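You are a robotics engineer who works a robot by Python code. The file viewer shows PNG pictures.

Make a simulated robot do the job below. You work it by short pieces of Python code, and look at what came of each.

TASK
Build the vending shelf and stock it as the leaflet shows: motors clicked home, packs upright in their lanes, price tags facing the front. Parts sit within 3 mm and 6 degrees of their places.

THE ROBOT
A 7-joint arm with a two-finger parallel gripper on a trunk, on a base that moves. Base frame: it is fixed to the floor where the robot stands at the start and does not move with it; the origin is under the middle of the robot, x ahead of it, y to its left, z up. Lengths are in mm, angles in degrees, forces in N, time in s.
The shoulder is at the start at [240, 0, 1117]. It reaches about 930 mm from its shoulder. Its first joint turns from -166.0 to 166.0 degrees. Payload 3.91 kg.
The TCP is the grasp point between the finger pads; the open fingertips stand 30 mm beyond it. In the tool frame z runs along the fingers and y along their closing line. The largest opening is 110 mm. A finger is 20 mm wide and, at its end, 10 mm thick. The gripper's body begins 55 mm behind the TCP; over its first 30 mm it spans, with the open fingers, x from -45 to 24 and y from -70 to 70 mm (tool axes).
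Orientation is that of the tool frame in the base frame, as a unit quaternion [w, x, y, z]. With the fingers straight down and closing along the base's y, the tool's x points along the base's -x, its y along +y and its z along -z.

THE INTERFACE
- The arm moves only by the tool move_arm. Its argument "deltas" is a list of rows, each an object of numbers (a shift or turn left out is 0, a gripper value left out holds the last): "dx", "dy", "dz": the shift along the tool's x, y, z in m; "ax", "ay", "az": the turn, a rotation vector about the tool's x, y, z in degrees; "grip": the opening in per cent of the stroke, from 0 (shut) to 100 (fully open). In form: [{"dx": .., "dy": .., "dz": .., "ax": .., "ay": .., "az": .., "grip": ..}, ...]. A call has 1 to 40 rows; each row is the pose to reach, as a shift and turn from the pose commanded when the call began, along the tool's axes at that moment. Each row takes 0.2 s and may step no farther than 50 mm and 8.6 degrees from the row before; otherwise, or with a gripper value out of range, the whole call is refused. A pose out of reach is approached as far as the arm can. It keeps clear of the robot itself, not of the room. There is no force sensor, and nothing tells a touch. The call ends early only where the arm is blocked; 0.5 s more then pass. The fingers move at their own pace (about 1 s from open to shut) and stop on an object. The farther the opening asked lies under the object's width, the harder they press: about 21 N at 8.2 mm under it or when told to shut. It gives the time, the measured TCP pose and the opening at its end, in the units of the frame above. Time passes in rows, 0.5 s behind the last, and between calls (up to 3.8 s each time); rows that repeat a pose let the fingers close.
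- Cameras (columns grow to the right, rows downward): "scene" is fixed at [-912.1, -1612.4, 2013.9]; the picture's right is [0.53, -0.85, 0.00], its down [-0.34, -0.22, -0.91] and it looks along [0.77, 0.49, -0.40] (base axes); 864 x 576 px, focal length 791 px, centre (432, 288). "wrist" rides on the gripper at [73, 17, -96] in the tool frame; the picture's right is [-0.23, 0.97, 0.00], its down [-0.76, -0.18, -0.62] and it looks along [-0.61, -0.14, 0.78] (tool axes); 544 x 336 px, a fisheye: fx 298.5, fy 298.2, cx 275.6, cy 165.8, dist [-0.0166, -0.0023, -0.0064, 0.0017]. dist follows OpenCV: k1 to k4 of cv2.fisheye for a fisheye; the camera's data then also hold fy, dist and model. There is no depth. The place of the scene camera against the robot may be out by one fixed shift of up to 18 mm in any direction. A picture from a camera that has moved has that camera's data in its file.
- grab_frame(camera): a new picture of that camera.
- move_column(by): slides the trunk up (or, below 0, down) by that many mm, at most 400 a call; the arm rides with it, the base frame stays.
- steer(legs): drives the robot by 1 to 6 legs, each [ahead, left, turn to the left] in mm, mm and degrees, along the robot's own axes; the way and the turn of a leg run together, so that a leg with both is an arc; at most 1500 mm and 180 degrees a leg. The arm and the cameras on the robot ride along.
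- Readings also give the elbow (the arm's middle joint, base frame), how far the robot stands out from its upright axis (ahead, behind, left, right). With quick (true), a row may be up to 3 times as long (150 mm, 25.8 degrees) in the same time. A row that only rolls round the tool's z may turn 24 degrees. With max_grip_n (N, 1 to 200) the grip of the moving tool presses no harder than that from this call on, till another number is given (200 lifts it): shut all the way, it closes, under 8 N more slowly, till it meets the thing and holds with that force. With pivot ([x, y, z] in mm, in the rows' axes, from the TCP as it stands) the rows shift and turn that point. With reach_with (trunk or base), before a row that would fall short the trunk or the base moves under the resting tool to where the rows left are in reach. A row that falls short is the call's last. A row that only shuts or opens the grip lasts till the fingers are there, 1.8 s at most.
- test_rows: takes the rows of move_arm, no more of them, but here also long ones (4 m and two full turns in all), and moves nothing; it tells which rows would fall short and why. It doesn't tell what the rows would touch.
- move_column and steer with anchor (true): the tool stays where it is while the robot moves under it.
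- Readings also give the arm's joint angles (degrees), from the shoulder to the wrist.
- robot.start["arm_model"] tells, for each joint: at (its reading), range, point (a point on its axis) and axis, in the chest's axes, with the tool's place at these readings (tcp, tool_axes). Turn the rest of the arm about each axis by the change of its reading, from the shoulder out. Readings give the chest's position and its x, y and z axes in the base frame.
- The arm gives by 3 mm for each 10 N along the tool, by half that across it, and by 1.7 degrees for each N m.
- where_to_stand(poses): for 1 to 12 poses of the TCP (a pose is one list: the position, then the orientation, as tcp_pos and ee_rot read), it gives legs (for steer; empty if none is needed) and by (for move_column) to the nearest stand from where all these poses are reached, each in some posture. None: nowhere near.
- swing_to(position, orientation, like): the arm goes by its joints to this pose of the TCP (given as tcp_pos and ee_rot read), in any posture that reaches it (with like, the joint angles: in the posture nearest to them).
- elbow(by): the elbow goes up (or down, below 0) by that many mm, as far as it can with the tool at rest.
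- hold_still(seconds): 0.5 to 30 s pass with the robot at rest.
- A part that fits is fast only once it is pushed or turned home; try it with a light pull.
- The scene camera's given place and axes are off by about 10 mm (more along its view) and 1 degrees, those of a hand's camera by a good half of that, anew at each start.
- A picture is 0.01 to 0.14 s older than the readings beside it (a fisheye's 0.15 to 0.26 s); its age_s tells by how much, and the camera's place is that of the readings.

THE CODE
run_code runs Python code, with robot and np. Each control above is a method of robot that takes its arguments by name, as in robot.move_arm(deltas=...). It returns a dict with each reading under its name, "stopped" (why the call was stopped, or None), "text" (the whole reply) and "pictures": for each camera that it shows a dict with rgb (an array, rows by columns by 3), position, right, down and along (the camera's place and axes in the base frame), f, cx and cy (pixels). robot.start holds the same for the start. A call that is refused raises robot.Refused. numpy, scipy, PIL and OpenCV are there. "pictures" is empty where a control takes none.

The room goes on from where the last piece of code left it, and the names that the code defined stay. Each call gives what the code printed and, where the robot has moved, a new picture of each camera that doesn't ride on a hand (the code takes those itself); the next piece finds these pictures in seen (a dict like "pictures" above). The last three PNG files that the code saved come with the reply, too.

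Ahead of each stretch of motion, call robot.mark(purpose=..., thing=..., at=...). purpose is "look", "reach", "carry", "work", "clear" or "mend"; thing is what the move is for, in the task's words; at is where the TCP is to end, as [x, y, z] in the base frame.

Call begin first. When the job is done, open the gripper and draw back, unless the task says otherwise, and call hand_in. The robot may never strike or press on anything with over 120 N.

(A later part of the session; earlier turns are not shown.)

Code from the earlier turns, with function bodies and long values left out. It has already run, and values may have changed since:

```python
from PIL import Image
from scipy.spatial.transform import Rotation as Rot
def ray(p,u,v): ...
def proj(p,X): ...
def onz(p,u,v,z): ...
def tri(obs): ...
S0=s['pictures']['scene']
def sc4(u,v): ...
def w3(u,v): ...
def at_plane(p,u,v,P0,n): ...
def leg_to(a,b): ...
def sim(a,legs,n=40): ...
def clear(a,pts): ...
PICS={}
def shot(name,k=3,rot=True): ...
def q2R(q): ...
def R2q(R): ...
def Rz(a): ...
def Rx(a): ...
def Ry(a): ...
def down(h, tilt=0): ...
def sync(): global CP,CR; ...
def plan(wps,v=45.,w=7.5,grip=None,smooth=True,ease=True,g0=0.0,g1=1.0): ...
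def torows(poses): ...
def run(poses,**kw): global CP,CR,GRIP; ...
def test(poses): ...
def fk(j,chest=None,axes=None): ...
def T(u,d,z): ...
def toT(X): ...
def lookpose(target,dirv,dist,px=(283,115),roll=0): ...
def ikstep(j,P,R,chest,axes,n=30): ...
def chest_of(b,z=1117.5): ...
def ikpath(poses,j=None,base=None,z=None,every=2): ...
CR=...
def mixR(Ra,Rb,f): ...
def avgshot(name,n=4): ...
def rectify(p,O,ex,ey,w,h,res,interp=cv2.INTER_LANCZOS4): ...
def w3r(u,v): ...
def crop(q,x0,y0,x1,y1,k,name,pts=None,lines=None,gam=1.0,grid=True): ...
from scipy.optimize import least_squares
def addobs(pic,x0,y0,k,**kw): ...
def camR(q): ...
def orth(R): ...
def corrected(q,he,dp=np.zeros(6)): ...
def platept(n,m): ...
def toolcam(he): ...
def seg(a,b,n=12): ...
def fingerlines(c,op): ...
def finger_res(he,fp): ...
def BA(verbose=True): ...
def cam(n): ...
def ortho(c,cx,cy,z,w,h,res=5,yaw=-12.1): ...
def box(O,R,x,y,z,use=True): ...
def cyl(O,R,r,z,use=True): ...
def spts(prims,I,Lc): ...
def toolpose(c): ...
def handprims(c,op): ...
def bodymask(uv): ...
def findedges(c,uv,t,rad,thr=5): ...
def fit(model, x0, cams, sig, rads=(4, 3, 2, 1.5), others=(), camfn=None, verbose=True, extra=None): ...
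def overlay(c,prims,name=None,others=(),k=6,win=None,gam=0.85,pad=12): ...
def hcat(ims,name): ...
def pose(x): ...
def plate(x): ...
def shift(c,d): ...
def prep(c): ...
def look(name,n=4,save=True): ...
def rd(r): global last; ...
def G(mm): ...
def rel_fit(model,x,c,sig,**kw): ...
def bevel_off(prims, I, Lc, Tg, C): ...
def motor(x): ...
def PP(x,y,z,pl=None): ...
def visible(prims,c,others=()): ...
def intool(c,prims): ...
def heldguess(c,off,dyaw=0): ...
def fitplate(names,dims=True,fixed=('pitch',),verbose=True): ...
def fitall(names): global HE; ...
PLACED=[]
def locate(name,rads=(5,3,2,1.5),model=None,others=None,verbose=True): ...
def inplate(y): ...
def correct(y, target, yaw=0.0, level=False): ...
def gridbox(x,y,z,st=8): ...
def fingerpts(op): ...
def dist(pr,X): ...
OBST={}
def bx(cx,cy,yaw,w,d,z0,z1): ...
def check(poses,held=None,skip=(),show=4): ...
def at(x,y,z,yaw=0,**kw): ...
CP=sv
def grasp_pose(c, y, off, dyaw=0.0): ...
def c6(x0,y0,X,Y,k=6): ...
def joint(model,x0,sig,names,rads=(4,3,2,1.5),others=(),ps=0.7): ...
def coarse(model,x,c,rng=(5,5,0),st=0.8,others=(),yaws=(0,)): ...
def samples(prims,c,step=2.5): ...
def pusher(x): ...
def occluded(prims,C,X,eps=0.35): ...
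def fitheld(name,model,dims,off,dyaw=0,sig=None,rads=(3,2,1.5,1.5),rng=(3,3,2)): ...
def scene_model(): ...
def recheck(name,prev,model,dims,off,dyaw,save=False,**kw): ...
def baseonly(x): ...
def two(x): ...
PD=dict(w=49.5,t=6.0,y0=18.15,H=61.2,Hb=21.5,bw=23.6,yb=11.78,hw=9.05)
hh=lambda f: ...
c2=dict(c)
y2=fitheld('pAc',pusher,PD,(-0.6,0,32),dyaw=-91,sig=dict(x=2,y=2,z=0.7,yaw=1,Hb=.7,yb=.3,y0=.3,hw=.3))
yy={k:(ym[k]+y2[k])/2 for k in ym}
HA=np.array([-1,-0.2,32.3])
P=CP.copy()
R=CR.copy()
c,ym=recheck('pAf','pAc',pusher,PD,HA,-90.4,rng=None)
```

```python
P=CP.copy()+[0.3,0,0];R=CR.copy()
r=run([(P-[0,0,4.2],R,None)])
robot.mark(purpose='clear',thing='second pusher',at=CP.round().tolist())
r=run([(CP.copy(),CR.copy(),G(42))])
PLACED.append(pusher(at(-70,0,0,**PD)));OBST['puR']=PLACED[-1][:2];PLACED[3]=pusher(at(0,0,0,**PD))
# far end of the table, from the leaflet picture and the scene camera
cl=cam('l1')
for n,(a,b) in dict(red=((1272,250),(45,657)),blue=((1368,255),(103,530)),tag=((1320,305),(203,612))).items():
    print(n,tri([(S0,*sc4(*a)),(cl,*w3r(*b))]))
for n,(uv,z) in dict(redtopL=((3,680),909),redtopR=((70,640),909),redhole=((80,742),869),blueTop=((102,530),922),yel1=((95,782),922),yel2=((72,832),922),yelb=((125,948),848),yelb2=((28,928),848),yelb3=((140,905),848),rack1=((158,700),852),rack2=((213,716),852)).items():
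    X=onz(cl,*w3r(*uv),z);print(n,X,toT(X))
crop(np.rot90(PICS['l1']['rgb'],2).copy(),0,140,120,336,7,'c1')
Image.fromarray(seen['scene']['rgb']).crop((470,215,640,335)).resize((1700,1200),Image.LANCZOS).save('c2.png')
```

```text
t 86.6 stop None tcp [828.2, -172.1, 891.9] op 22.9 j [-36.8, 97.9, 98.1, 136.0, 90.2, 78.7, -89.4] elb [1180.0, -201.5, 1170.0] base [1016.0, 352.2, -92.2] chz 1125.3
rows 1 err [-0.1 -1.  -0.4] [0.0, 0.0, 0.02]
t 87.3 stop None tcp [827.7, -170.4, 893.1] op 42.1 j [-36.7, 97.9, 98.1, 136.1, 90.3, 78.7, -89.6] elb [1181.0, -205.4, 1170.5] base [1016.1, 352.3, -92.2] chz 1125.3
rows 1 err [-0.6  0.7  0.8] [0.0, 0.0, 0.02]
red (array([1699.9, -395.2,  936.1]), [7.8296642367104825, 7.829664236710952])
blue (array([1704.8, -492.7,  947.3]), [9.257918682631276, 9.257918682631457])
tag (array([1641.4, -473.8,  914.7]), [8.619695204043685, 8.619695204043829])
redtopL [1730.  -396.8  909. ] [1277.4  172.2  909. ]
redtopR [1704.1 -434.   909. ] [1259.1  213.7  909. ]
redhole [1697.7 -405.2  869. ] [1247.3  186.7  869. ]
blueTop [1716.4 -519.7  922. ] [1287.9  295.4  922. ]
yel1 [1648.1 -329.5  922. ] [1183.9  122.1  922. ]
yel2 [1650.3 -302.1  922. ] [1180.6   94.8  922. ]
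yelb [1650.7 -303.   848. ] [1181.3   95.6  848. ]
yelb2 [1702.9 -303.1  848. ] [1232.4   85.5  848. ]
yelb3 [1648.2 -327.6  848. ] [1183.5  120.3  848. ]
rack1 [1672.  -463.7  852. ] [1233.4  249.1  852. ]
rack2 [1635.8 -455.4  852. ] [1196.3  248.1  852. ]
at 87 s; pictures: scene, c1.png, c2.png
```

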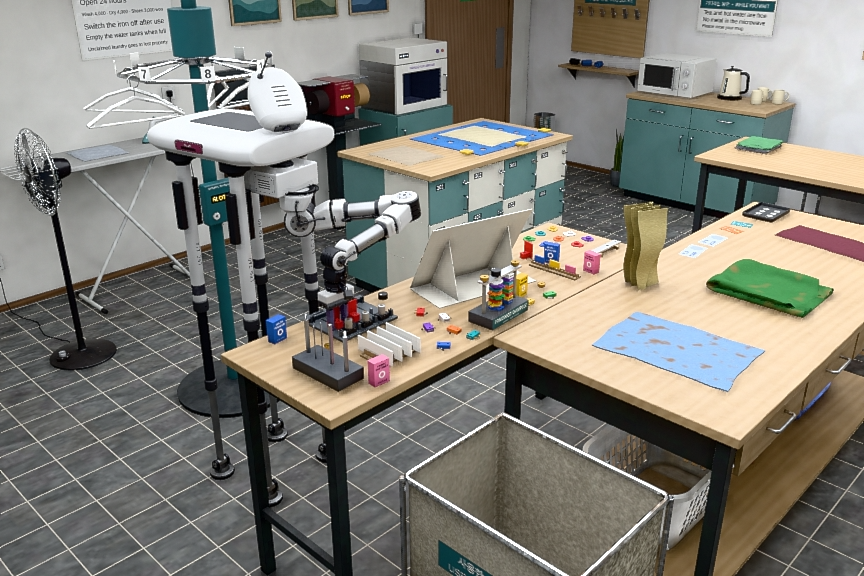

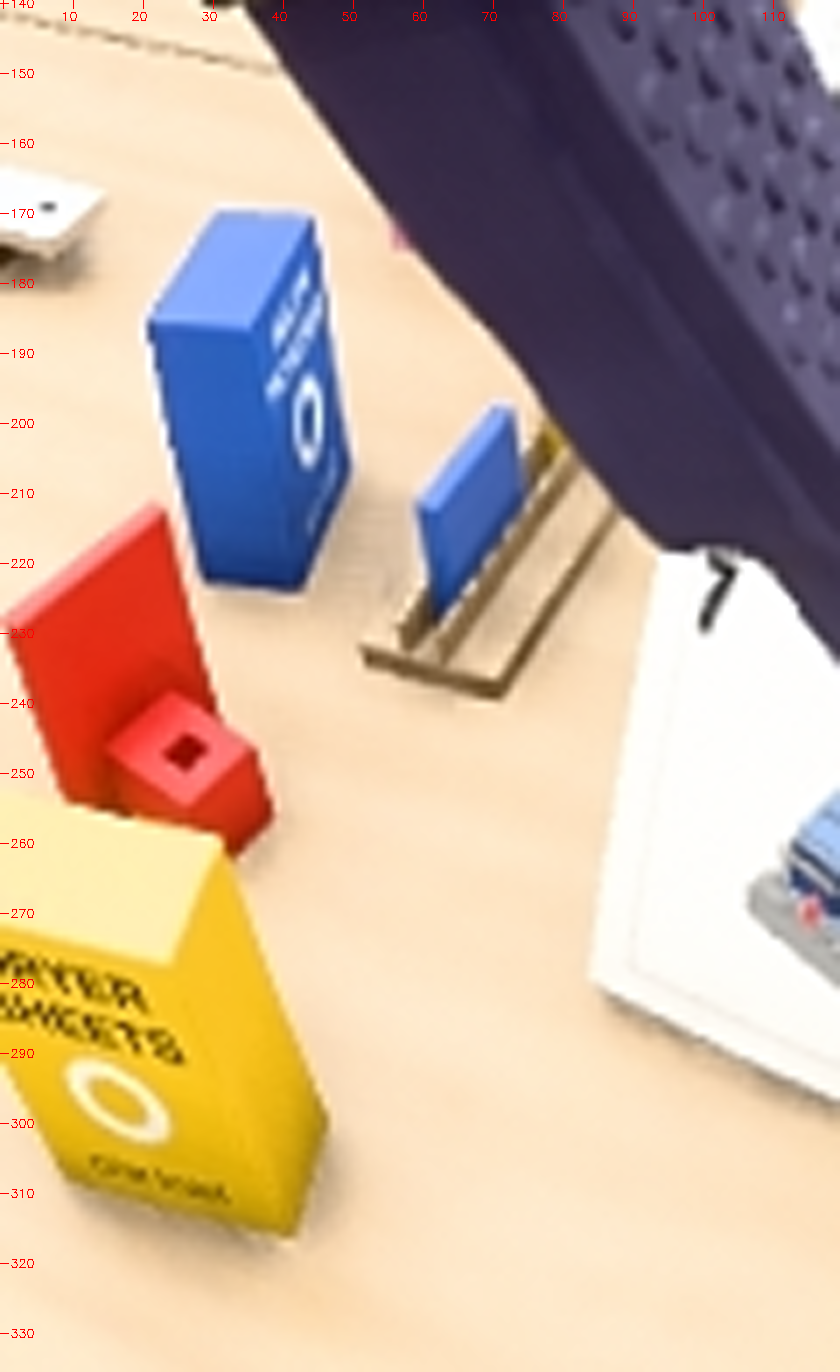

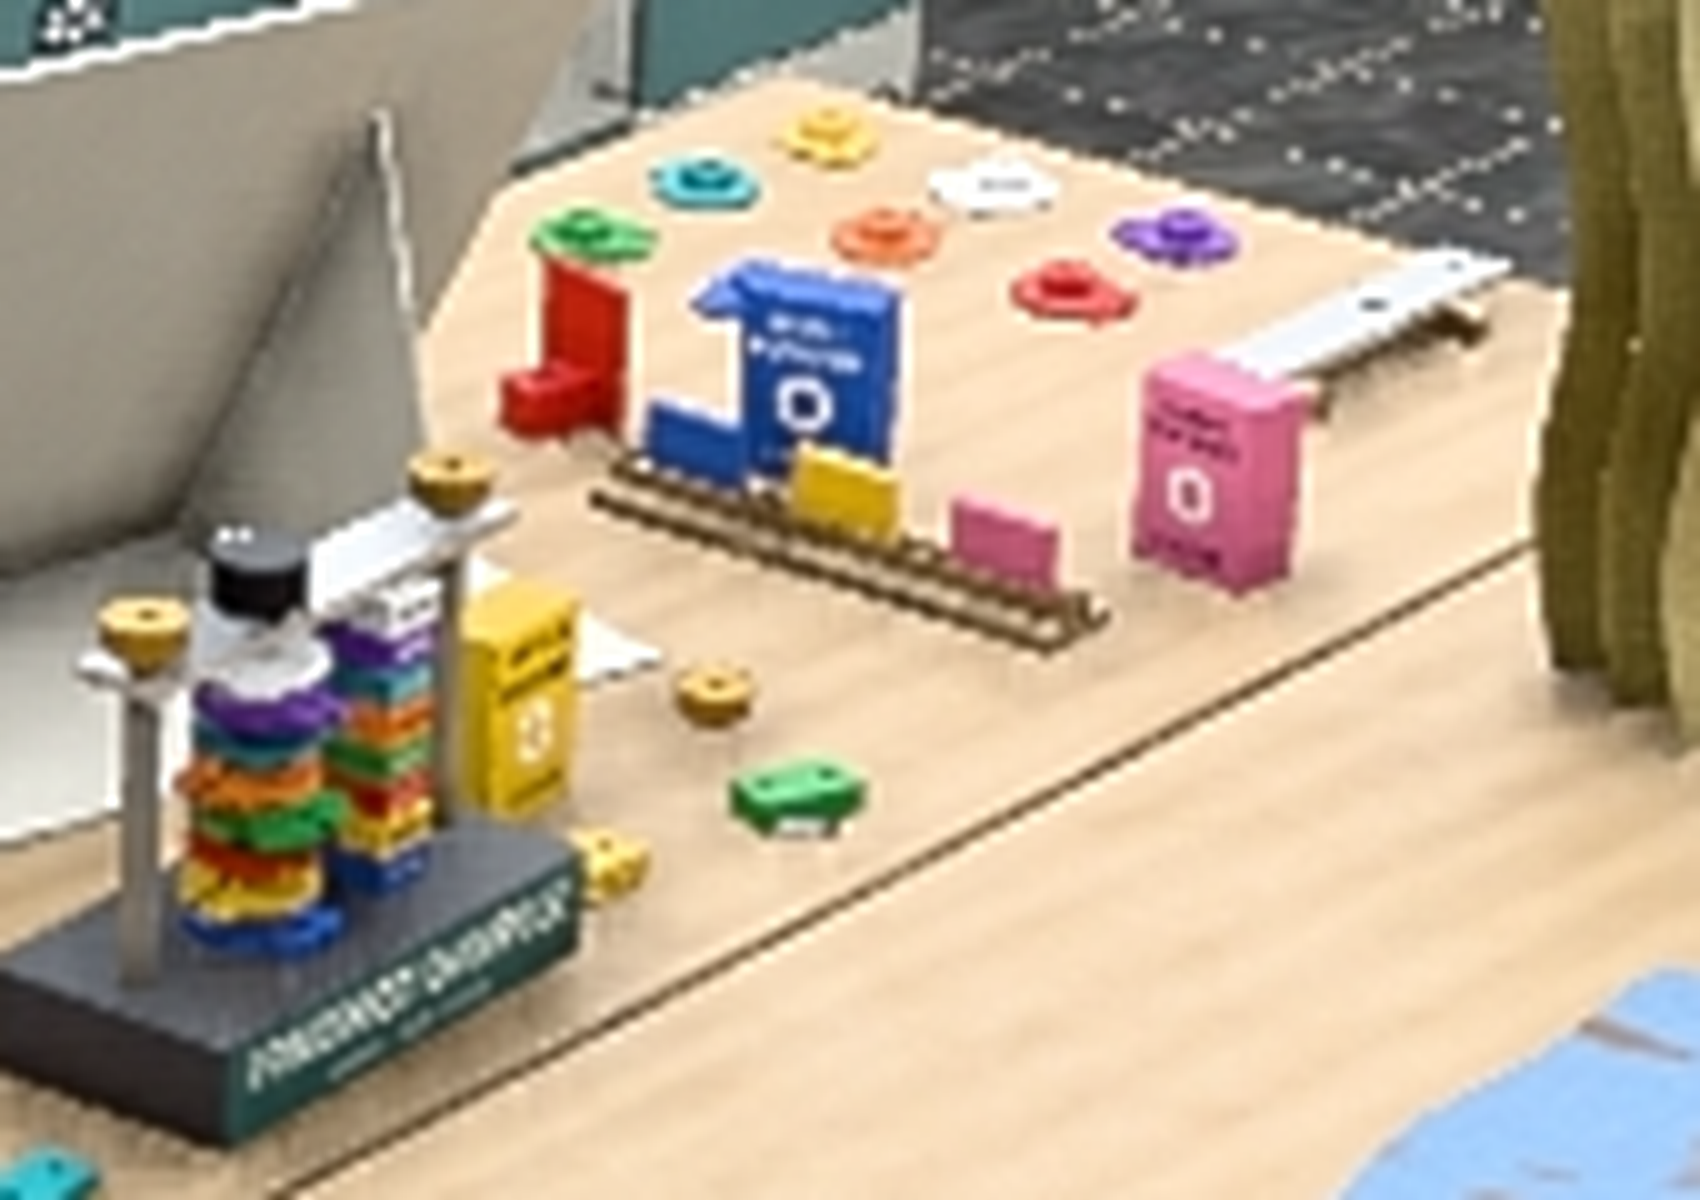

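```python
cl=cam('l1');ca=cam('a2');ZT=848.5
Br=onz(ca,*w3(1050,230),ZT+2);Bf=onz(cl,*w3r(255,843),ZT+2);ew2=(Bf-Br)/np.linalg.norm(Bf-Br);TLc=at_plane(cl,*w3r(1338,442),Br,ew2);eu2=(TLc-Br)/np.linalg.norm(TLc-Br)
print(Br,Bf,TLc,np.linalg.norm(Bf-Br),np.linalg.norm(TLc-Br))
def r7(X,Y): return 543-((X+.5)/7-.5),335-(140+(Y+.5)/7-.5)
def s10(X,Y): return 470+(X+.5)/10-.5,215+(Y+.5)/10-.5
far=dict(r1=(r7(5,625),s10(548,260),909.5),r2=(r7(160,505),s10(628,288),909.5),b1=(r7(250,330),s10(738,283),922),b2=(r7(313,217),s10(880,303),922))
pts=[([555.9,-100.3,893.5],sc4(203,669)),([519,-181.5,893.5],sc4(252,718)),([510.3,-260.7,893.5],sc4(329,752)),(Br,sc4(805,430)),(TLc,sc4(890,207)),(TLc+ew2*420,sc4(1288,118)),([524,35,ZT],sc4(47,695)),(onz(ca,*w3(668,407),ZT+2),sc4(920,510)),(PP(0,0,19.5),sc4(581,541)),(PP(70,0,19.5),sc4(645,512)),(PP(-70,0,19.5),sc4(514,568)),(PP(117.5,-77.5,0),sc4(750,547)),([585,-397,1012],sc4(541,603))]
pts+=[(onz(cl,*a,z),b) for a,b,z in far.values()]
def scam(d):
    dR=Rot.from_rotvec(np.radians(d[3:])).as_matrix();c=dict(S0);R=dR@orth(camR(S0));c.update(position=S0['position']+d[:3],right=R[:,0],down=R[:,1],along=R[:,2]);return c
so=least_squares(lambda d:np.r_[np.concatenate([(proj(scam(d),P)-uv)/0.6 for P,uv in pts]),d[:3]/20,d[3:]/1.],np.zeros(6),loss='soft_l1')
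SC=scam(so.x);print(so.x.round(2).tolist(),[(proj(SC,P)-uv).round(1).tolist() for P,uv in pts])
for n,(X,Y,z) in dict(yelB_front=(497,820,ZT),yelB_r=(567,792,ZT),yelB_l=(462,803,ZT),yelB_top=(520,605,922),pink1=(1243,595,ZT),pink2=(1132,555,ZT),pink3=(1288,572,ZT),pinkTop=(1215,378,922),rackA=(592,497,ZT+2),rackB=(1045,652,ZT+2),rackC=(1107,617,ZT+2),tagB=(697,410,882),tagY=(845,455,882),tagP=(1003,507,882),exA=(232,1143,ZT),exB=(580,937,ZT),exC=(230,1050,887),nut=(713,685,861),green=(797,775,861)).items():
    P=onz(SC,*s10(X,Y),z);print(n,P,toT(P))
for top,b in [((452,465),(452,830)),((147,612),(140,985))]:
    B_=onz(SC,*s10(*b),887);print('ex post',B_,at_plane(SC,*s10(*top),B_,SC['along']*[1,1,0]))
for n,uv in dict(pinkA1=(665,828),pinkA2=(720,797),pinkA3=(632,805),tabL=(1350,175),tabL2=(1660,255)).items():
    P=onz(SC,*sc4(*uv),ZT);print(n,P,toT(P))
print('vase',onz(SC,643,285,ZT+20))
```

```text
[1220.4 -190.2  850.5] [1596.7 -370.5  850.5] [1158.3 -319.8 1114.8] 417.32151404097766 300.8401803778117
[-10.17, -8.28, -9.91, 0.06, 0.36, -0.36] [[0.3, 0.1], [0.1, 0.2], [-0.0, 0.2], [-0.7, 1.0], [-0.6, -1.6], [-0.3, -1.5], [-0.0, -0.1], [-0.7, 0.5], [0.0, -0.8], [0.1, -0.3], [0.1, -0.5], [0.7, -1.2], [-0.1, 1.1], [-0.2, -0.6], [0.0, 0.4], [0.9, 0.9], [0.2, 1.3]]
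yelB_front [1361.8 -551.8  848.5] [946.3 396.1 848.5]
yelB_r [1395.7 -562.4  848.5] [981.7 399.8 848.5]
yelB_l [1368.2 -535.1  848.5] [949.4 378.4 848.5]
yelB_top [1381.1 -547.8  922. ] [964.5 388.3 922. ]
pink1 [1685.5 -699.7  848.5] [1292.7  478.   848.5]
pink2 [1700.  -650.   848.5] [1297.3  426.4  848.5]
pink3 [1714.9 -705.9  848.5] [1322.7  478.4  848.5]
pinkTop [1708.1 -673.7  922. ] [1309.9  448.1  922. ]
rackA [1642.1 -454.3  850.5] [1202.3  245.7  850.5]
rackB [1593.5 -659.3  850.5] [1194.6  456.3  850.5]
rackC [1635.5 -666.2  850.5] [1237.1  454.9  850.5]
tagB [1671.7 -482.7  882. ] [1236.9  267.7  882. ]
tagY [1659.  -549.4  882. ] [1237.4  335.7  882. ]
tagP [1642.2 -620.1  882. ] [1234.7  408.3  882. ]
exA [1095.1 -588.8  848.5] [691.9 484.3 848.5]
exB [1291.3 -617.5  848.5] [890.  474.2 848.5]
exC [1084.7 -592.3  887. ] [682.4 489.8 887. ]
nut [1481.3 -578.3  861. ] [1068.7  398.7  861. ]
green [1425.3 -636.1  861. ] [1025.   466.3  861. ]
ex post [1270.6 -578.1  887. ] [1267.9 -573.8 1019.3]
ex post [1111.3 -545.5  887. ] [1110.9 -544.9 1017.8]
pinkA1 [ 611.  -476.1  848.5] [195.  468.2 848.5]
pinkA2 [ 665.8 -484.9  848.5] [250.5 466.1 848.5]
pinkA3 [ 624.2 -438.   848.5] [200.5 428.2 848.5]
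tabL [2112.  -318.3  848.5] [1636.7   20.6  848.5]
tabL2 [2051.6 -689.1  848.5] [1649.8  396.1  848.5]
vase [1637.2 -899.9  868.5]
at 87 s; pictures: none, as the robot has not moved
```

```python
w=cam('w0');pc=np.array([onz(w,*c6(220,50,*uv),922) for uv in[(57,860),(195,868),(190,1030),(62,1028)]]);print(pc)
OBST['pinkA']=[bx(*pc.mean(0)[:2],-10,55,33,ZT,923)]
LNn=np.cross(ew2,eu2)
OBST['leaflet']=[('b',Br+ew2*210+eu2*150,np.array([212,153,4.]),np.c_[ew2,eu2,LNn],False)]
hb=np.array([-LNn[0],-LNn[1],0]);hb=hb/np.linalg.norm(hb)*np.sign((TLc-Br)@hb)
for s_ in(85,335):
    for k in range(8):
        f=(k+.5)/8;zz=ZT+200*f;a0=200*f*np.tan(np.radians(28));a1=190-(190-106)*f
        OBST['leaflet'].append(('b',np.r_[(Br+ew2*s_+hb*(a0+a1)/2)[:2],zz],np.array([3,abs(a1-a0)/2+3,13]),np.c_[ew2,np.cross([0,0,1],ew2),[0,0,1]],False))
OBST['example']=[bx(1200,-558,-9,200,100,ZT,888),bx(1190,-560,-10.5,200,30,888,1025),bx(1160,-555,-10.5,70,70,888,1040)]
OBST['yelB']=[bx(1381,-548,-17,54,32,ZT,923)];OBST['yelF']=[bx(1676,-316,0,54,32,ZT,923)];OBST['blueB']=[bx(1716,-519,-108,54,32,ZT,923)];OBST['pinkB']=[bx(1708,-675,-100,54,32,ZT,923)]
OBST['tags']=[bx(1657,-555,-102,200,10,ZT,884)];OBST['vase']=[bx(1637,-900,0,160,160,ZT,1170)]
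PC=dict(PD,x=1697.7,y=-405.2,z=ZT,yaw=-125);OBST['pushC']=pusher(PC)[:2]
def armpts(j,ch,ax):
    p,R,pts=fk(j,ch,ax);sh,el,wr=pts[1],pts[3],pts[5]
    return np.vstack([np.linspace(sh,el,9),np.linspace(el,wr,9)]),np.r_[[55]*8,70,70,[52]*7,62]
def simulate(poses,j=None,base=None,z=None,show=0):
    j=np.array(last['joint angles']) if j is None else np.array(j,float)
    ch,ax=(np.array(last['chest position']),np.array(last['chest axes']).T) if base is None else chest_of(base,z or last['chest position'][2])
    best=(999,);J=[];emax=0
    for i,(P,R,_) in enumerate(poses):
        j,e=ikstep(j,P,R,ch,ax);J.append(j);emax=max(emax,e);X,rad=armpts(j,ch,ax)
        for n,prs in OBST.items():
            for q in prs:
                if q[1][2]+np.abs(q[3][2])@q[2]<990: continue
                d=min(dist(q,X[k:k+1])-rad[k] for k in range(len(X)))
                if d<best[0]: best=(round(float(d)),n,i)
        if show and (i%show==0 or i==len(poses)-1): print(i,toT(P),j,'elb',toT(X[8]))
    J=np.array(J);print('arm clear',best,'err',round(emax,1),'jmin',J.min(0),'jmax',J.max(0));return j
def setelbow(j,ch,ax,zel):
    j=np.array(j,float);P,R,_=fk(j,ch,ax)
    for _ in range(60):
        e=zel-fk(j,ch,ax)[2][3][2]
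        if abs(e)<2 or (j[1]>122 and e>0): break
        jj=j.copy();jj[1]+=np.sign(e)*1.0;j,_e=ikstep(jj,P,R,ch,ax)
    return j
class virt:
    def __init__(s,P,R): s.P,s.R=P,R
    def __enter__(s):
        global CP,CR
        s.sv=(CP,CR);CP,CR=np.array(s.P,float),s.R
    def __exit__(s,*a):
        global CP,CR
        CP,CR=s.sv
for bu,bd,bh in[(930,-370,-101),(880,-370,-90)]:
    b=np.r_[T(bu,bd,0)[:2],bh];ch,ax=chest_of(b,1165)
    P0_=PP(-70,50,70);j,e=ikstep([40,110,80,70,90,80,90],P0_,down(-102),ch,ax,80);j=setelbow(j,ch,ax,1400)
    print((bu,bd,bh),'shoulder',toT(fk(j,ch,ax)[2][1]),j,toT(fk(j,ch,ax)[2][3]),e)
    with virt(P0_,down(-102)):
        pa=plan([(P0_+[0,0,100],None),(T(620,200,1190),None),(T(900,270,1215),None),(T(1200,340,1190),None),(T(1310,448,1020),None),(T(1310,448,930),None)])
    simulate(pa,j,b,1165,show=5)
```

```text
[[ 607.  -472.9  922. ]
 [ 615.7 -444.1  922. ]
 [ 667.5 -460.3  922. ]
 [ 660.8 -490.3  922. ]]
(930, -370, -101) shoulder [ 931.4 -130.1 1165. ] [ 36.2 102.3 111.5  74.5  71.6  73.2  75.4] [ 696.8  137.8 1229.3] 0.023952988000176707
0 [352.3  78.2 953.4] [ 35.8 104.  110.3  74.7  70.5  75.   75.7] elb [ 699.7  137.3 1240.5]
5 [ 440.9  122.4 1128.7] [ 18.  117.7  94.6  85.5  62.   88.   79.2] elb [ 800.3  164.2 1329.7]
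10 [ 636.6  205.5 1192.6] [-17.8 120.   77.1 103.   57.9  94.3  91.1] elb [ 994.1  173.4 1351.7]
15 [ 851.9  258.8 1214.1] [-52.1 116.9  67.5 109.9  56.7  99.6 114.9] elb [1161.    88.  1340.1]
20 [1070.6  301.2 1207.9] [-72.8 111.5  70.  100.1  64.5 104.4 146.6] elb [1238.    -2.2 1308.4]
25 [1256.5  387.4 1147.6] [-65.1  97.8  70.8  67.3  90.  110.6 172. ] elb [1240.2   48.4 1225.5]
30 [1310.5  448.2  952.3] [-56.8  89.6  90.8  47.9  90.1  88.6 172. ] elb [1214.5   95.2 1162.3]
31 [1310.5  448.2  930. ] [-56.7  88.3  92.3  47.6  90.1  86.6 172. ] elb [1213.9   95.7 1152.8]
arm clear (70, 'leaflet', 0) err 63.9 jmin [-75.   88.3  67.2  47.   56.2  75.   75.7] jmax [ 35.8 120.1 110.3 109.9  90.1 110.6 172. ]
(880, -370, -90) shoulder [ 927.1 -134.7 1165. ] [ 46.4 102.7 111.8  75.2  71.3  72.9  75.7] [ 696.5  136.1 1231.4] 0.012979801791959863
0 [352.3  78.2 953.4] [ 46.  104.4 110.5  75.4  70.2  74.6  76. ] elb [ 699.4  135.6 1242.7]
5 [ 440.9  122.4 1128.7] [ 28.1 117.9  94.7  85.9  61.8  87.8  79.7] elb [ 800.7  160.9 1331. ]
10 [ 636.6  205.5 1192.6] [ -7.5 120.1  77.3 102.8  57.8  94.2  92. ] elb [ 993.6  167.6 1352.4]
15 [ 851.9  258.8 1214.1] [-41.5 117.2  68.1 109.3  56.7  99.4 116.1] elb [1157.6   81.5 1341.3]
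20 [1070.6  301.2 1207.9] [-61.7 112.   70.8  99.   64.5 104.1 147.7] elb [1232.3   -6.  1310.6]
25 [1256.5  387.4 1147.6] [-53.3  98.3  71.5  65.4  90.  110.1 172. ] elb [1233.2   47.7 1228. ]
30 [1310.5  448.2  952.3] [-44.5  89.6  90.7  45.   90.1  88.5 172. ] elb [1205.    97.1 1162.1]
31 [1310.5  448.2  930. ] [-44.4  88.2  92.2  44.8  90.2  86.5 172. ] elb [1204.3   97.6 1152.4]
arm clear (72, 'leaflet', 0) err 69.2 jmin [-63.5  88.2  67.1  44.2  56.3  74.6  76. ] jmax [ 46.  120.2 110.5 109.3  90.2 114.2 172. ]
at 87 s; pictures: none, as the robot has not moved
```

```python
bA=np.array(last['robot x, y, heading']);bM=np.r_[T(900,-378,0)[:2],-95]
def moveframe(P,R,b0,b1):
    dR=Rz(b1[2]-b0[2]);return np.r_[b1[:2],0]+dR@(np.array(P)-np.r_[b0[:2],0]),dR@R
P0_=CP+[0,0,41]
with virt(P0_,CR):
    p1=plan([(P0_+[0,0,35],None),(T(400,140,1110),down(55)),(T(470,160,1205),down(28))],w=8.2);check(p1,skip=('puR',))
j1=simulate(p1,None,bA,1166,show=3)
best=999
for a in sim(bA,[leg_to(bA,bM)],10)[1:]:
    P,R=moveframe(*p1[-1][:2],bA,a);ch,ax=chest_of(a,1166);X,rad=armpts(j1,ch,ax)
    best=min(best,min(dist(OBST['leaflet'][0],X[k:k+1])-rad[k] for k in range(len(X))),dist(OBST['leaflet'][0],P+fingerpts(42)@R.T))
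print('slide clear',best,toT(P))
with virt(P,R):
    tg=np.array([PC['x'],PC['y'],925])
    p2=plan([(T(1130,190,1190),down(0)),(T(1235,188,1060),down(-25)),(tg+[0,0,35],down(-35)),(tg,down(-35))],w=8.2);check(p2)
j2=simulate(p2,j1,bM,1166,show=3)
with virt(tg-[0,0,42],down(-35)):
    t3=PP(70,0,62)
    p3=plan([(tg+[0,0,45],down(-33)),(T(1230,185,1080),down(-22)),(T(1110,190,1200),down(-5)),(T(720,170,1200),down(40)),(T(540,145,1060),down(68)),(t3+[0,0,30],down(78)),(t3,down(78))],w=8.2);check(p3)
j3=simulate(p3,j2,bM,1166,show=3)
```

```text
clear [(('puM', 'fing'), (16.2, 0)), (('shelf', 'fing'), (33.2, 0)), (('motR', 'fing'), (36.1, 0)), (('motM', 'fing'), (48.0, 0))]
0 [348.8 126.6 954.3] [-37.5  99.2  95.  136.   87.1  79.9 -88.7] elb [ 702.8   83.9 1220.8]
3 [ 381.4  135.  1074. ] [-45.5 104.5  75.6 133.   69.6  90.3 -63.4] elb [ 730.9   42.4 1264.8]
6 [ 437.8  150.7 1169.5] [-52.2 105.2  61.9 124.5  60.9 103.1 -31.2] elb [ 754.6    5.9 1276.3]
8 [ 470.2  160.1 1205. ] [-55.  105.8  58.2 119.5  59.2 107.9 -14.2] elb [ 762.6  -10.3 1282. ]
arm clear (89, 'leaflet', 0) err 0.0 jmin [-55.   99.2  58.2 119.5  59.2  79.9 -88.7] jmax [-37.5 105.8  95.  136.   87.1 107.9 -14.2]
slide clear 56.42474703795077 [ 911.1  206.6 1205. ]
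clear [(('pushC', 'fing'), (8.1, 12)), (('tags', 'fing'), (25.1, 12)), (('yelF', 'fing'), (38.6, 12)), (('leaflet', 'body'), (52.7, 12))]
0 [ 933.1  204.6 1204.9] [-58.3 104.8  57.5 119.9  59.5 108.9  -9.2] elb [1223.5   35.  1276.5]
3 [1065.1  193.9 1198.4] [-75.7 100.1  57.1 117.8  63.8 113.   25.6] elb [1269.9  -60.9 1248.3]
6 [1184.5  188.9 1153.3] [-86.   93.4  62.3 112.3  75.4 114.   65.1] elb [1285.9 -122.2 1203.8]
9 [1240.2  187.5 1035.1] [-89.7  77.6  69.7 112.4  94.4 113.3  93.1] elb [1282.3 -143.6 1100.4]
12 [1247.3  186.7  925. ] [-92.5  63.3  76.7 112.5 111.1 111.2 107.2] elb [1253.3 -155.2 1011.6]
arm clear (111, 'leaflet', 12) err 0.0 jmin [-92.5  63.3  56.5 111.8  59.5 108.9  -9.2] jmax [-58.3 104.8  76.7 120.  111.1 114.  107.2]
clear [(('pushC', 'fing'), (7.7, 1)), (('puM', 'fing'), (12.1, 26)), (('tags', 'fing'), (17.9, 0)), (('shelf', 'fing'), (21.8, 26))]
0 [1247.3  186.7  905.2] [-93.1  60.9  78.  112.1 114.1 110.6 108.1] elb [1246.  -157.1  997.3]
3 [1240.3  185.9 1037.9] [-89.7  77.2  69.  112.5  94.4 114.1  91.9] elb [1281.9 -143.3 1098.6]
6 [1184.   186.9 1156.1] [-85.9  93.2  61.7 112.4  75.2 114.6  68.2] elb [1286.  -122.1 1202.9]
9 [1065.2  190.2 1200. ] [-75.3  99.1  55.9 118.2  63.9 114.4  32.6] elb [1270.9  -59.1 1242.3]
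12 [ 932.1  185.7 1200. ] [-56.8  99.9  54.  123.4  59.8 112.9  -7.1] elb [1226.5   45.  1248.6]
15 [ 799.2  177.  1200. ] [-35.3 103.9  57.4 120.9  59.9 109.  -40.3] elb [1133.   138.5 1270.8]
18 [ 669.   164.7 1185.8] [-14.7 108.4  66.4 112.7  63.2 103.2 -67.2] elb [1016.7  187.  1293.1]
21 [ 570.   151.1 1099. ] [  0.6 105.8  80.5 108.   72.1  93.8 -87.6] elb [ 925.8  207.2 1269.3]
24 [498.7 132.6 988.7] [  12.8   99.8   93.9  102.1   81.2   84.2 -104. ] elb [ 850.9  209.4 1224.9]
26 [491.6 130.1 923.1] [  14.8   95.2   99.9  100.9   86.7   79.4 -107.9] elb [ 838.5  210.4 1192.6]
arm clear (4, 'leaflet', 26) err 0.0 jmin [ -93.1   60.9   54.   100.9   59.4   79.4 -107.9] jmax [ 14.8 108.4  99.9 123.4 114.1 114.7 108.1]
at 87 s; pictures: none, as the robot has not moved
```

```python
ch,ax=chest_of(bA,1166);j0=np.array(last['joint angles']);print(fk(j0,ch,ax)[2][3])
for dz in(70,100):
    j0r=setelbow(j0,ch,ax,fk(j0,ch,ax)[2][3][2]+dz);print(dz,j0r)
    j1=simulate(p1,j0r,bA,1166);j2=simulate(p2,j1,bM,1166);j3=simulate(p3,j2,bM,1166,show=26)
```

```text
[1180.5 -201.8 1210.6]
70 [-34.4 109.6 103.5 136.1  85.3  66.8 -89.1]
arm clear (142, 'leaflet', 0) err 0.0 jmin [-58.6 110.8  60.9 119.5  56.3  68.3 -87.6] jmax [-35.9 114.  100.2 136.   82.1 102.4 -10.5]
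arm clear (111, 'leaflet', 12) err 0.0 jmin [-93.7  68.8  58.7 111.8  56.7 103.5  -5.7] jmax [-61.7 110.3  80.9 120.  106.8 111.8 105.3]
0 [1247.3  186.7  905.2] [-94.2  66.8  82.6 112.1 109.3 105.  105.7] elb [1260.1 -165.6 1028.6]
26 [491.6 130.1 923.1] [  19.7  110.6  114.4  100.9   72.2   63.5 -104.8] elb [ 815.6  185.7 1279.3]
arm clear (56, 'leaflet', 26) err 0.0 jmin [ -94.2   66.8   56.2  100.9   55.3   63.5 -104.8] jmax [ 19.7 118.9 114.4 123.4 109.3 113.2 105.7]
100 [-32.7 115.5 106.6 136.1  82.6  60.8 -88.4]
arm clear (172, 'leaflet', 0) err 0.0 jmin [-61.  115.6  62.6 119.5  54.1  62.7 -86.6] jmax [-34.6 118.5 103.  136.   79.4  98.5  -7.8]
arm clear (111, 'leaflet', 12) err 0.0 jmin [-94.4  74.4  60.7 111.8  54.5  99.5  -2.9] jmax [-64.3 114.5  84.9 120.  102.7 108.7 103.8]
0 [1247.3  186.7  905.2] [-94.8  72.8  86.8 112.1 104.9  99.3 104. ] elb [1271.3 -171.  1061.2]
26 [491.6 130.1 923.1] [  23.7  117.5  122.5  100.9   64.1   56.3 -101.5] elb [ 799.4  164.6 1315.2]
arm clear (78, 'leaflet', 26) err 0.0 jmin [ -94.8   72.8   58.6  100.9   52.1   56.3 -101.5] jmax [ 23.7 122.6 122.5 123.4 104.9 110.6 104. ]
at 87 s; pictures: none, as the robot has not moved
```

```python
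robot.mark(purpose='reach',thing='third pusher',at=[1698,-405,884])
cp0=CP.copy();z0=last['chest position'][2]
r=robot.move_column(by=41);rd(r);print(r['trunk travel left (down, up)'])
r=robot.elbow(by=95);rd(r);print(r['text'][:200])
CP=cp0+[0,0,41];print(np.array(r['tcp_pos'])-CP)
p1=plan([(CP+[0,0,35],None),(T(400,140,1110),down(55)),(T(470,160,1205),down(28))],w=8.2)
j1=simulate(p1);t=test(p1)
```

```text
t 88.5 stop None tcp [827.8, -170.9, 931.9] op 41.9 j [-36.8, 97.8, 98.1, 136.1, 90.4, 78.8, -89.5] elb [1183.2, -203.2, 1210.3] base [1016.1, 352.2, -92.2] chz 1163.8
[-679.0, 3.0]
t 89.5 stop None tcp [827.7, -170.5, 932.3] op 41.9 j [-33.4, 113.6, 105.5, 136.1, 83.5, 62.7, -88.6] elb [1150.9, -191.2, 1300.3] base [1016.0, 352.3, -92.2] chz 1163.9
time_s: 89.5
tcp_pos: [827.7, -170.5, 932.3]
ee_rot: [0.0, -0.634, 0.773, 0.0]
opening: 41.9
joint angles: [-33.4, 113.6, 105.5, 136.1, 83.5, 62.7, -88.6]
elbow: [1150.9, -191.2, 1300.3]
trunk travel 
[-0.6  0.6 -1. ]
arm clear (162, 'leaflet', 0) err 0.0 jmin [-60.1 114.1  61.6 119.5  54.6  64.6 -86.9] jmax [-35.2 117.1 101.6 136.3  80.  100.2  -8.8]
every row is in reach
at 89 s; pictures: scene
```

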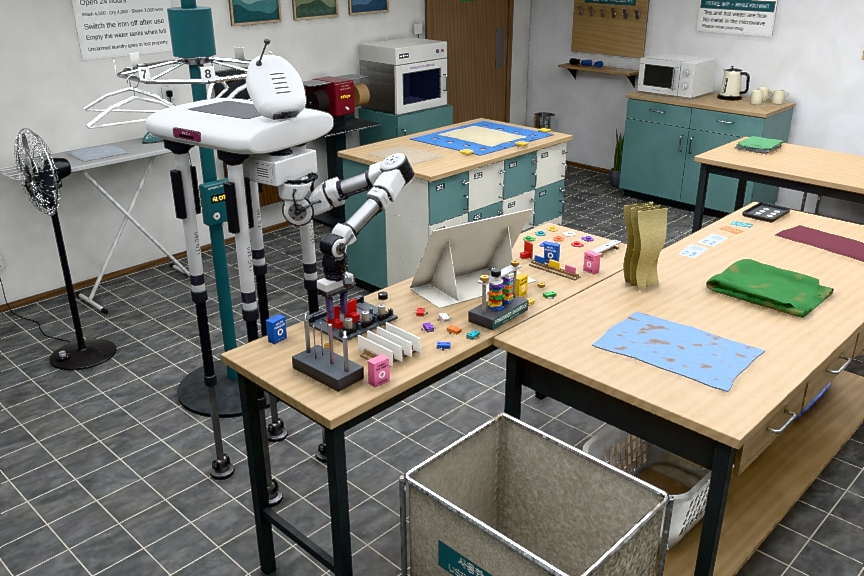

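```python
CP=CP-[0,0,1.5]
p1=plan([(CP+[0,0,35],None),(T(400,140,1110),down(55)),(T(470,160,1205),down(28))],w=8.2)
r=run(p1)
def drive(b1):
    global CP,CR
    b0=np.array(last['robot x, y, heading']);t0=np.array(last['tcp_pos']);r=robot.steer(legs=[leg_to(b0,b1)]);rd(r)
    if r['stopped']: print(r['text'])
    P,R=moveframe(CP,CR,b0,np.array(r['robot x, y, heading']));print('pred-read',P-r['tcp_pos'],np.degrees(Rot.from_matrix(R@q2R(r['ee_rot']).T).as_rotvec()).round(2).tolist())
    CP,CR=P,R;return r
if r['elbow'][2]>1250 and r['tcp_pos'][2]>1198:
    r=drive(bM);c=look('f0')
```

```text
t 91.7 stop None tcp [942.0, -227.3, 1207.7] op 41.9 j [-56.3, 108.4, 58.9, 119.3, 57.6, 106.1, -12.6] elb [1261.1, -107.5, 1296.0] base [1016.1, 352.3, -92.2] chz 1166.1
rows 9 err [1.1 0.3 2.7] [0.03, -0.11, -0.23]
t 95.9 stop None tcp [1375.7, -356.8, 1206.3] op 41.9 j [-56.3, 108.2, 58.9, 119.4, 57.6, 105.9, -12.8] elb [1700.3, -250.2, 1294.5] base [1476.8, 219.6, -94.5] chz 1165.5
pred-read [ 2.7 -0.  -1.3] [-0.22, -0.05, -0.18]
f0 noise 3.8 camtool-cmd [-4.41, 0.22, 2.42] [0.19, 0.02, 0.07]
at 96 s; pictures: scene, w.png
```

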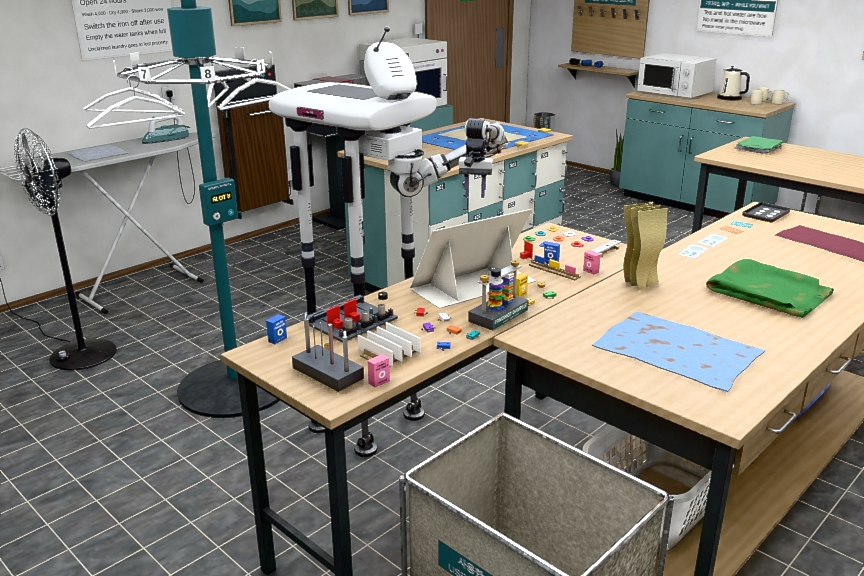

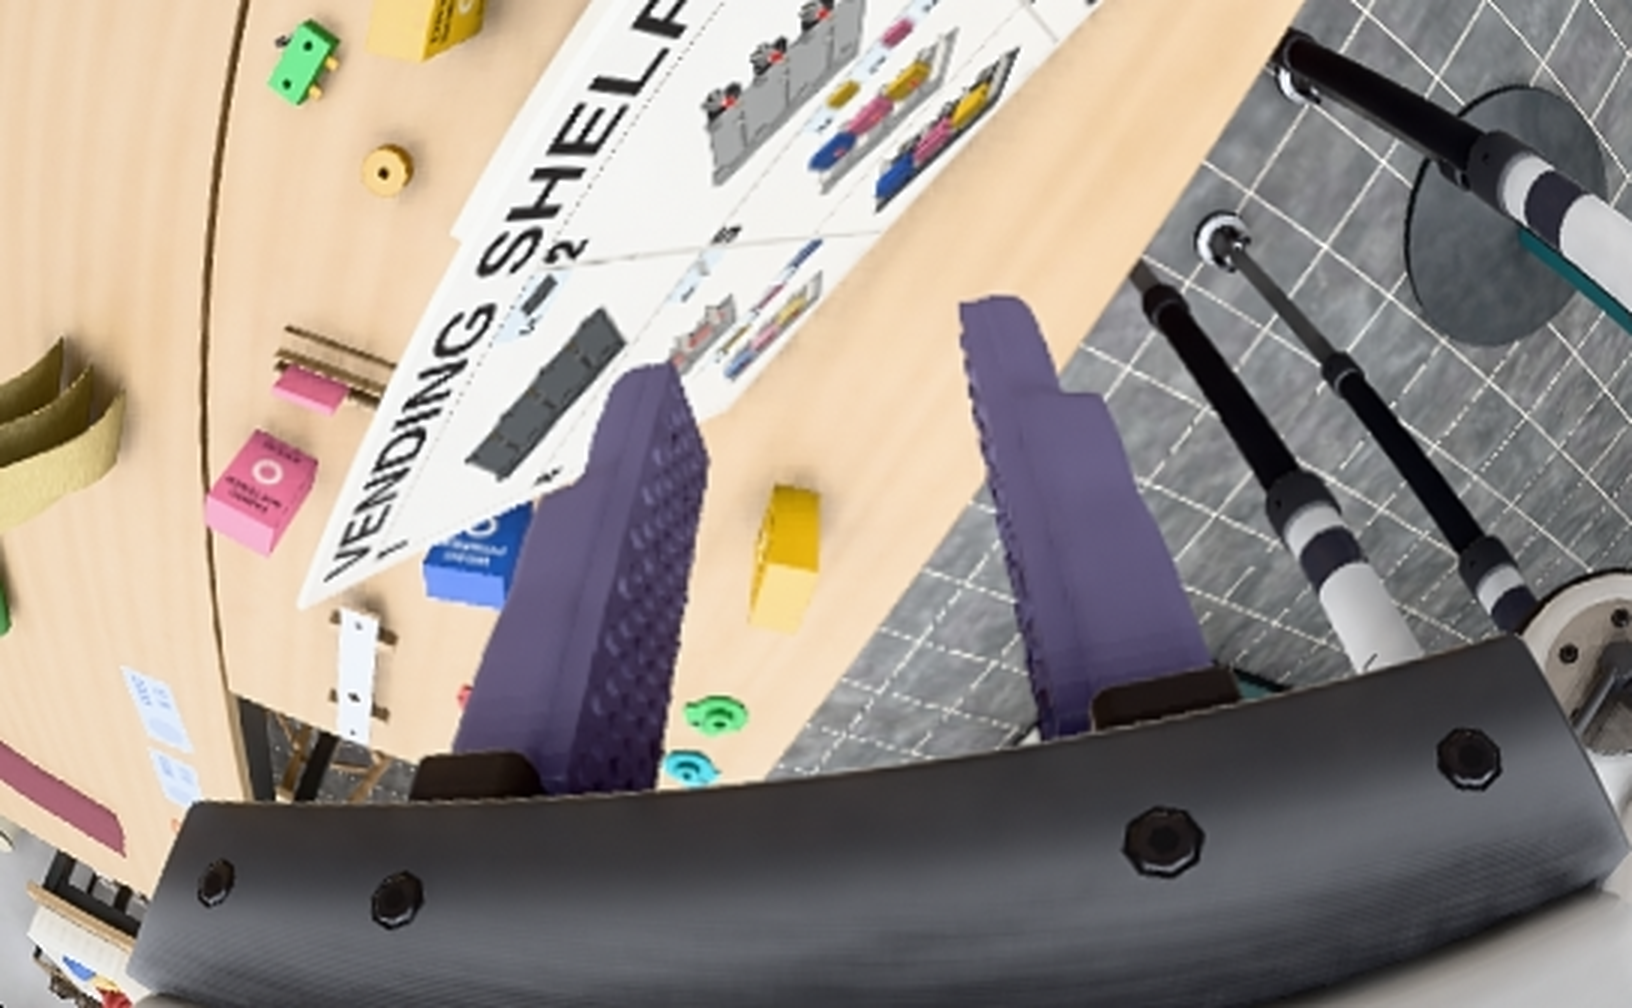

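```python
sync();CR=down(np.degrees(np.arctan2(-CR[1,0],-CR[0,0])));CP=CP+[-0.8,0,0]
print('leaflet top-left',tri([(cam('f0'),*w3(300,608)),(SC,*sc4(1288,118))]),TLc+ew2*420)
tg=np.array([PC['x'],PC['y'],925])
p2=plan([(T(1130,190,1190),down(0)),(T(1238,188,1070),down(-25)),(tg+[0,0,35],down(-35)),(tg,down(-35))],w=8.2);check(p2)
j2=simulate(p2,show=4);t=test(p2)
if 'every row' in t['text']:
    r=run(p2);c=look('pCa')
    y=rel_fit(pusher,coarse(pusher,PC,c,(9,9,2),1.0,yaws=(-6,-3,0,3,6)),c,dict(x=3,y=3,z=3,yaw=3),rads=(4,2,1.5))
    overlay(c,pusher(y),'c1',k=6,pad=20)
```

```text
leaflet top-left (array([1535.3, -503.6, 1110.4]), [0.25929108040868415, 0.2592910804085661]) [1537.  -501.3 1114.8]
clear [(('pushC', 'fing'), (8.1, 12)), (('tags', 'fing'), (25.1, 12)), (('yelF', 'fing'), (38.6, 12)), (('leaflet', 'body'), (52.7, 12))]
0 [ 943.   200.6 1206.2] [-59.2 107.1  58.3 119.7  58.2 106.9  -8. ] elb [1232.1   20.6 1289. ]
4 [1116.8  190.6 1192.4] [-79.5  99.8  58.9 115.2  66.3 112.8  40.5] elb [1283.4  -92.1 1244.8]
8 [1236.9  188.2 1077.4] [-87.6  84.1  67.8 111.4  87.4 112.7  86.3] elb [1295.1 -140.1 1141.7]
12 [1247.3  186.7  925. ] [-91.5  65.3  78.4 113.  109.3 109.3 105.2] elb [1265.8 -158.1 1021.9]
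arm clear (111, 'leaflet', 12) err 0.0 jmin [-91.5  65.3  57.3 111.3  58.2 106.9  -8. ] jmax [-59.2 107.1  78.4 119.7 109.3 113.3 105.2]
every row is in reach
t 99.2 stop None tcp [1697.7, -405.7, 926.1] op 41.9 j [-93.0, 87.5, 93.6, 112.9, 93.4, 87.7, 101.0] elb [1815.5, -62.1, 1144.7] base [1477.1, 219.5, -94.5] chz 1164.6
rows 13 err [ 0.  -0.5  1.1] [0.18, 0.18, -0.28]
pCa noise 5.1 camtool-cmd [-2.1, 1.04, 0.35] [0.18, 0.2, -0.26]
n 237 mad px 0.15 inl 0.97 x=1696.99(0.05) y=-399.97(0.06) z=849.12(0.11) yaw=-116.19(0.08)
 in tool frame [0.93, 4.19, 76.23]
at 99 s; pictures: scene, w.png, c1.png
```

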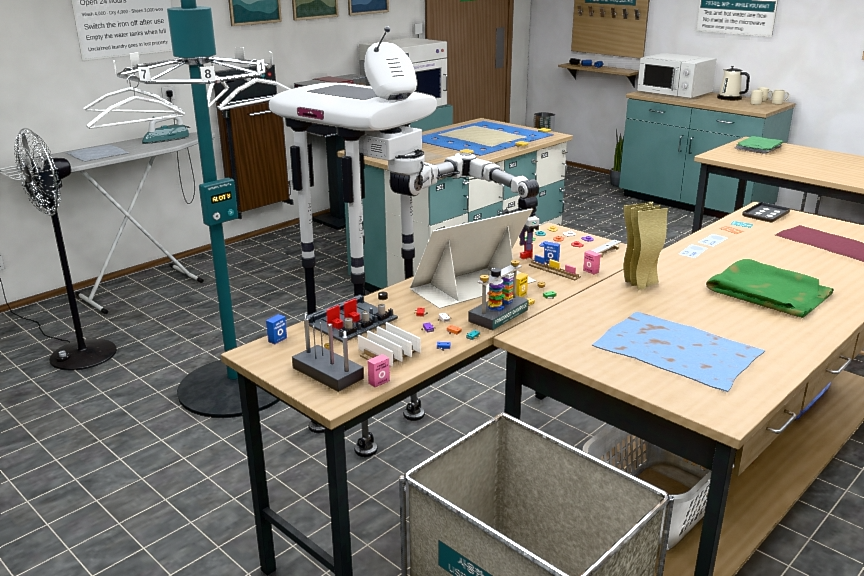

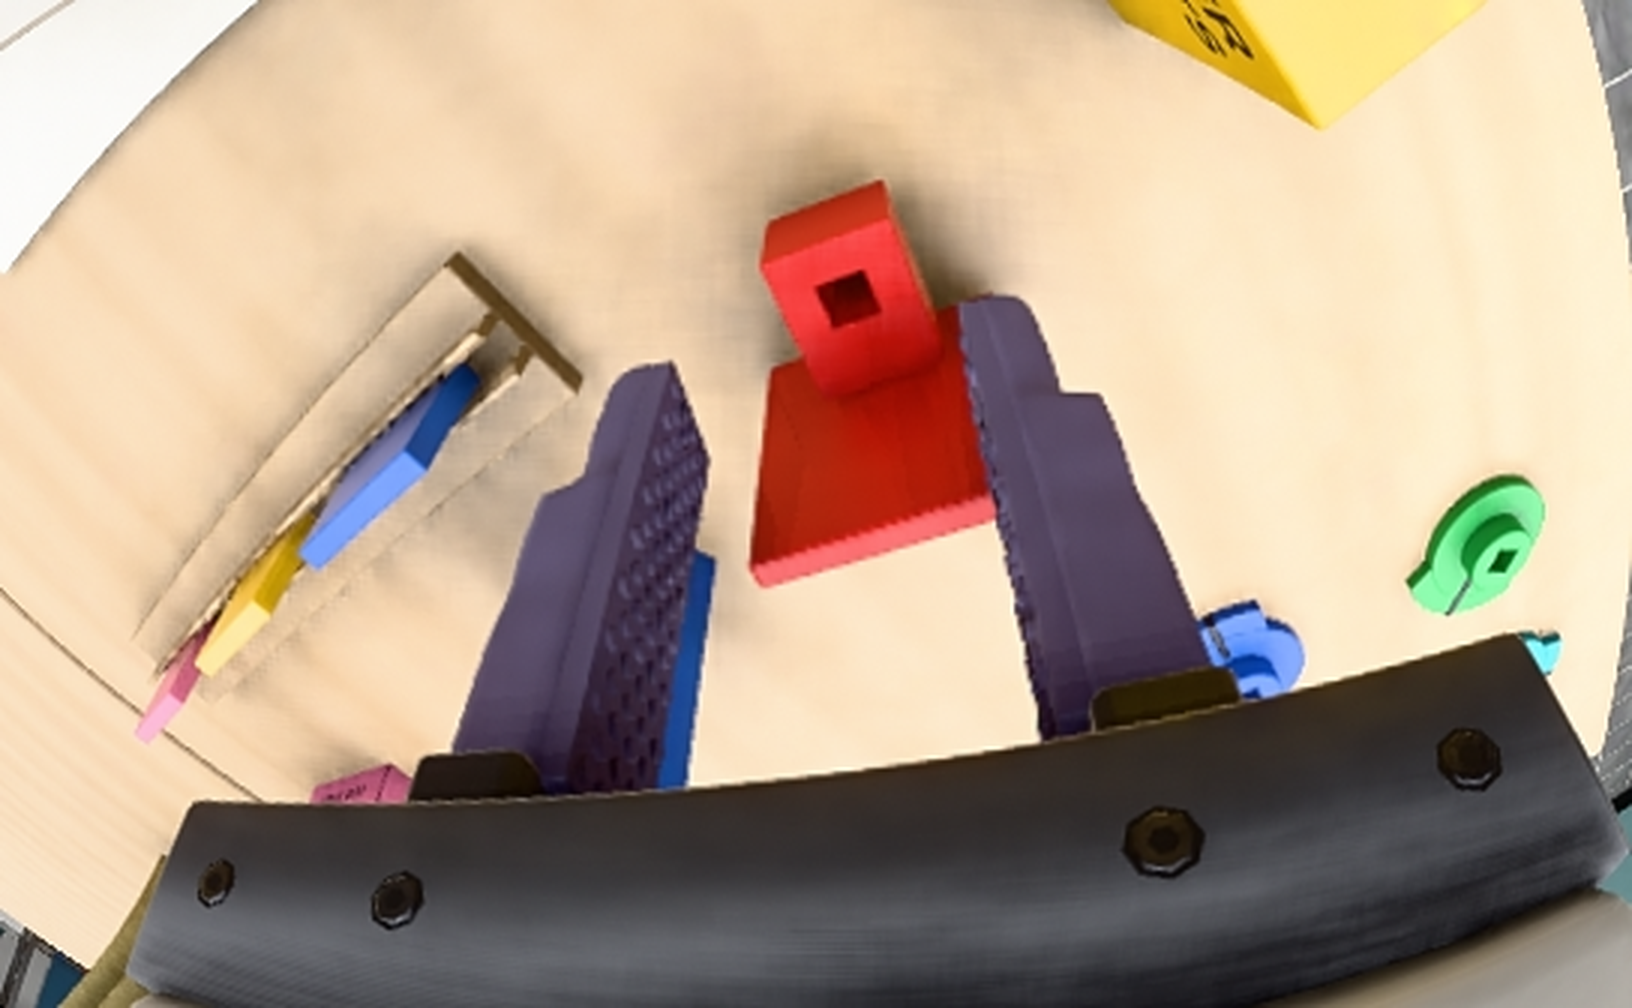

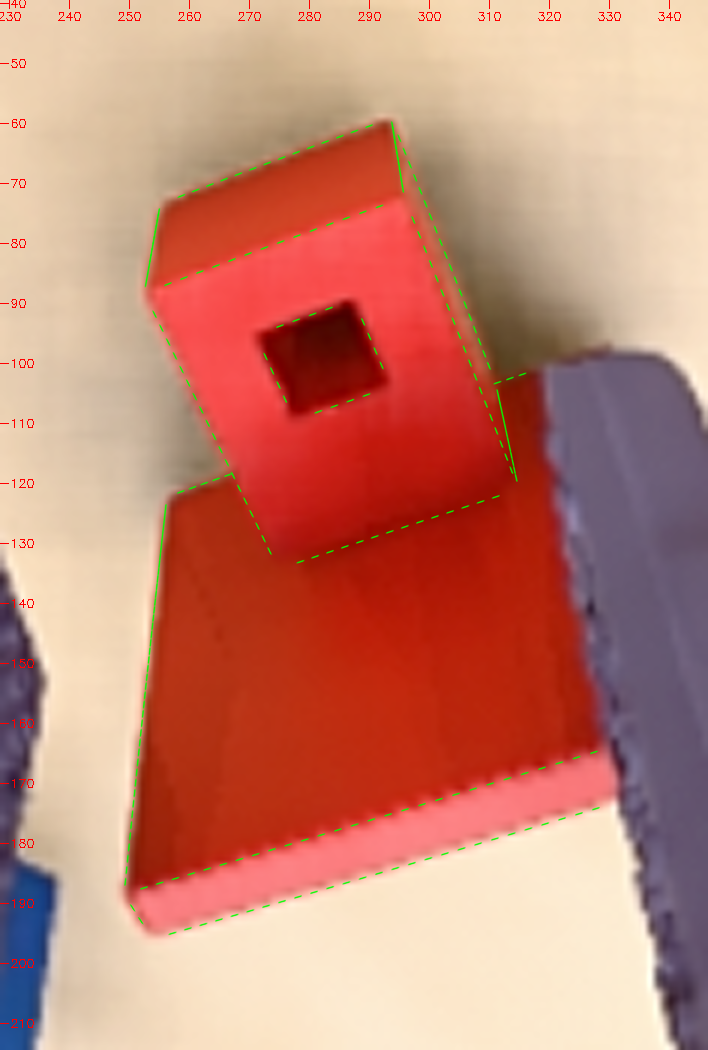

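```python
PC=dict(y);OBST['pushC']=pusher(PC)[:2]
tg,Rg=grasp_pose(c,y,(0,0,35.5),90)
pa=plan([(tg+[0,0,26],mixR(CR,Rg,0.85)),(tg,Rg)],v=20);check(pa)
r=run(pa+[(tg,Rg,0)]);c=look('pCb',save=False)
ym=fitheld('pCb',pusher,PD,(0,0,35),dyaw=-90)
overlay(c,pusher(ym),'c1',k=6,pad=20)
```

```text
clear [(('pushC', 'fing'), (1.5, 0)), (('yelF', 'body'), (16.6, 3)), (('blueB', 'body'), (16.9, 3)), (('tags', 'fing'), (22.6, 3))]
t 101.1 stop None tcp [1699.3, -400.7, 884.5] op 23.3 j [-93.8, 83.5, 97.5, 112.5, 98.6, 85.7, 92.6] elb [1810.8, -58.0, 1124.8] base [1477.1, 219.5, -94.5] chz 1167.8
rows 5 err [0.1 0.4 0.2] [0.19, 0.31, -0.31]
pCb noise 2.6 camtool-cmd [0.52, 1.44, 1.32] [0.13, 0.2, -0.36]
n 97 mad px 0.26 inl 0.88 x=1699.48(0.13) y=-399.47(0.13) z=849.71(0.32) yaw=-117.52(0.34)
 in tool frame [0.18, 0.02, 35.88]
 in plate [826.82, -39.92, -11.38] [-105.47, 0.03, -0.23]
at 101 s; pictures: scene, c1.png
```

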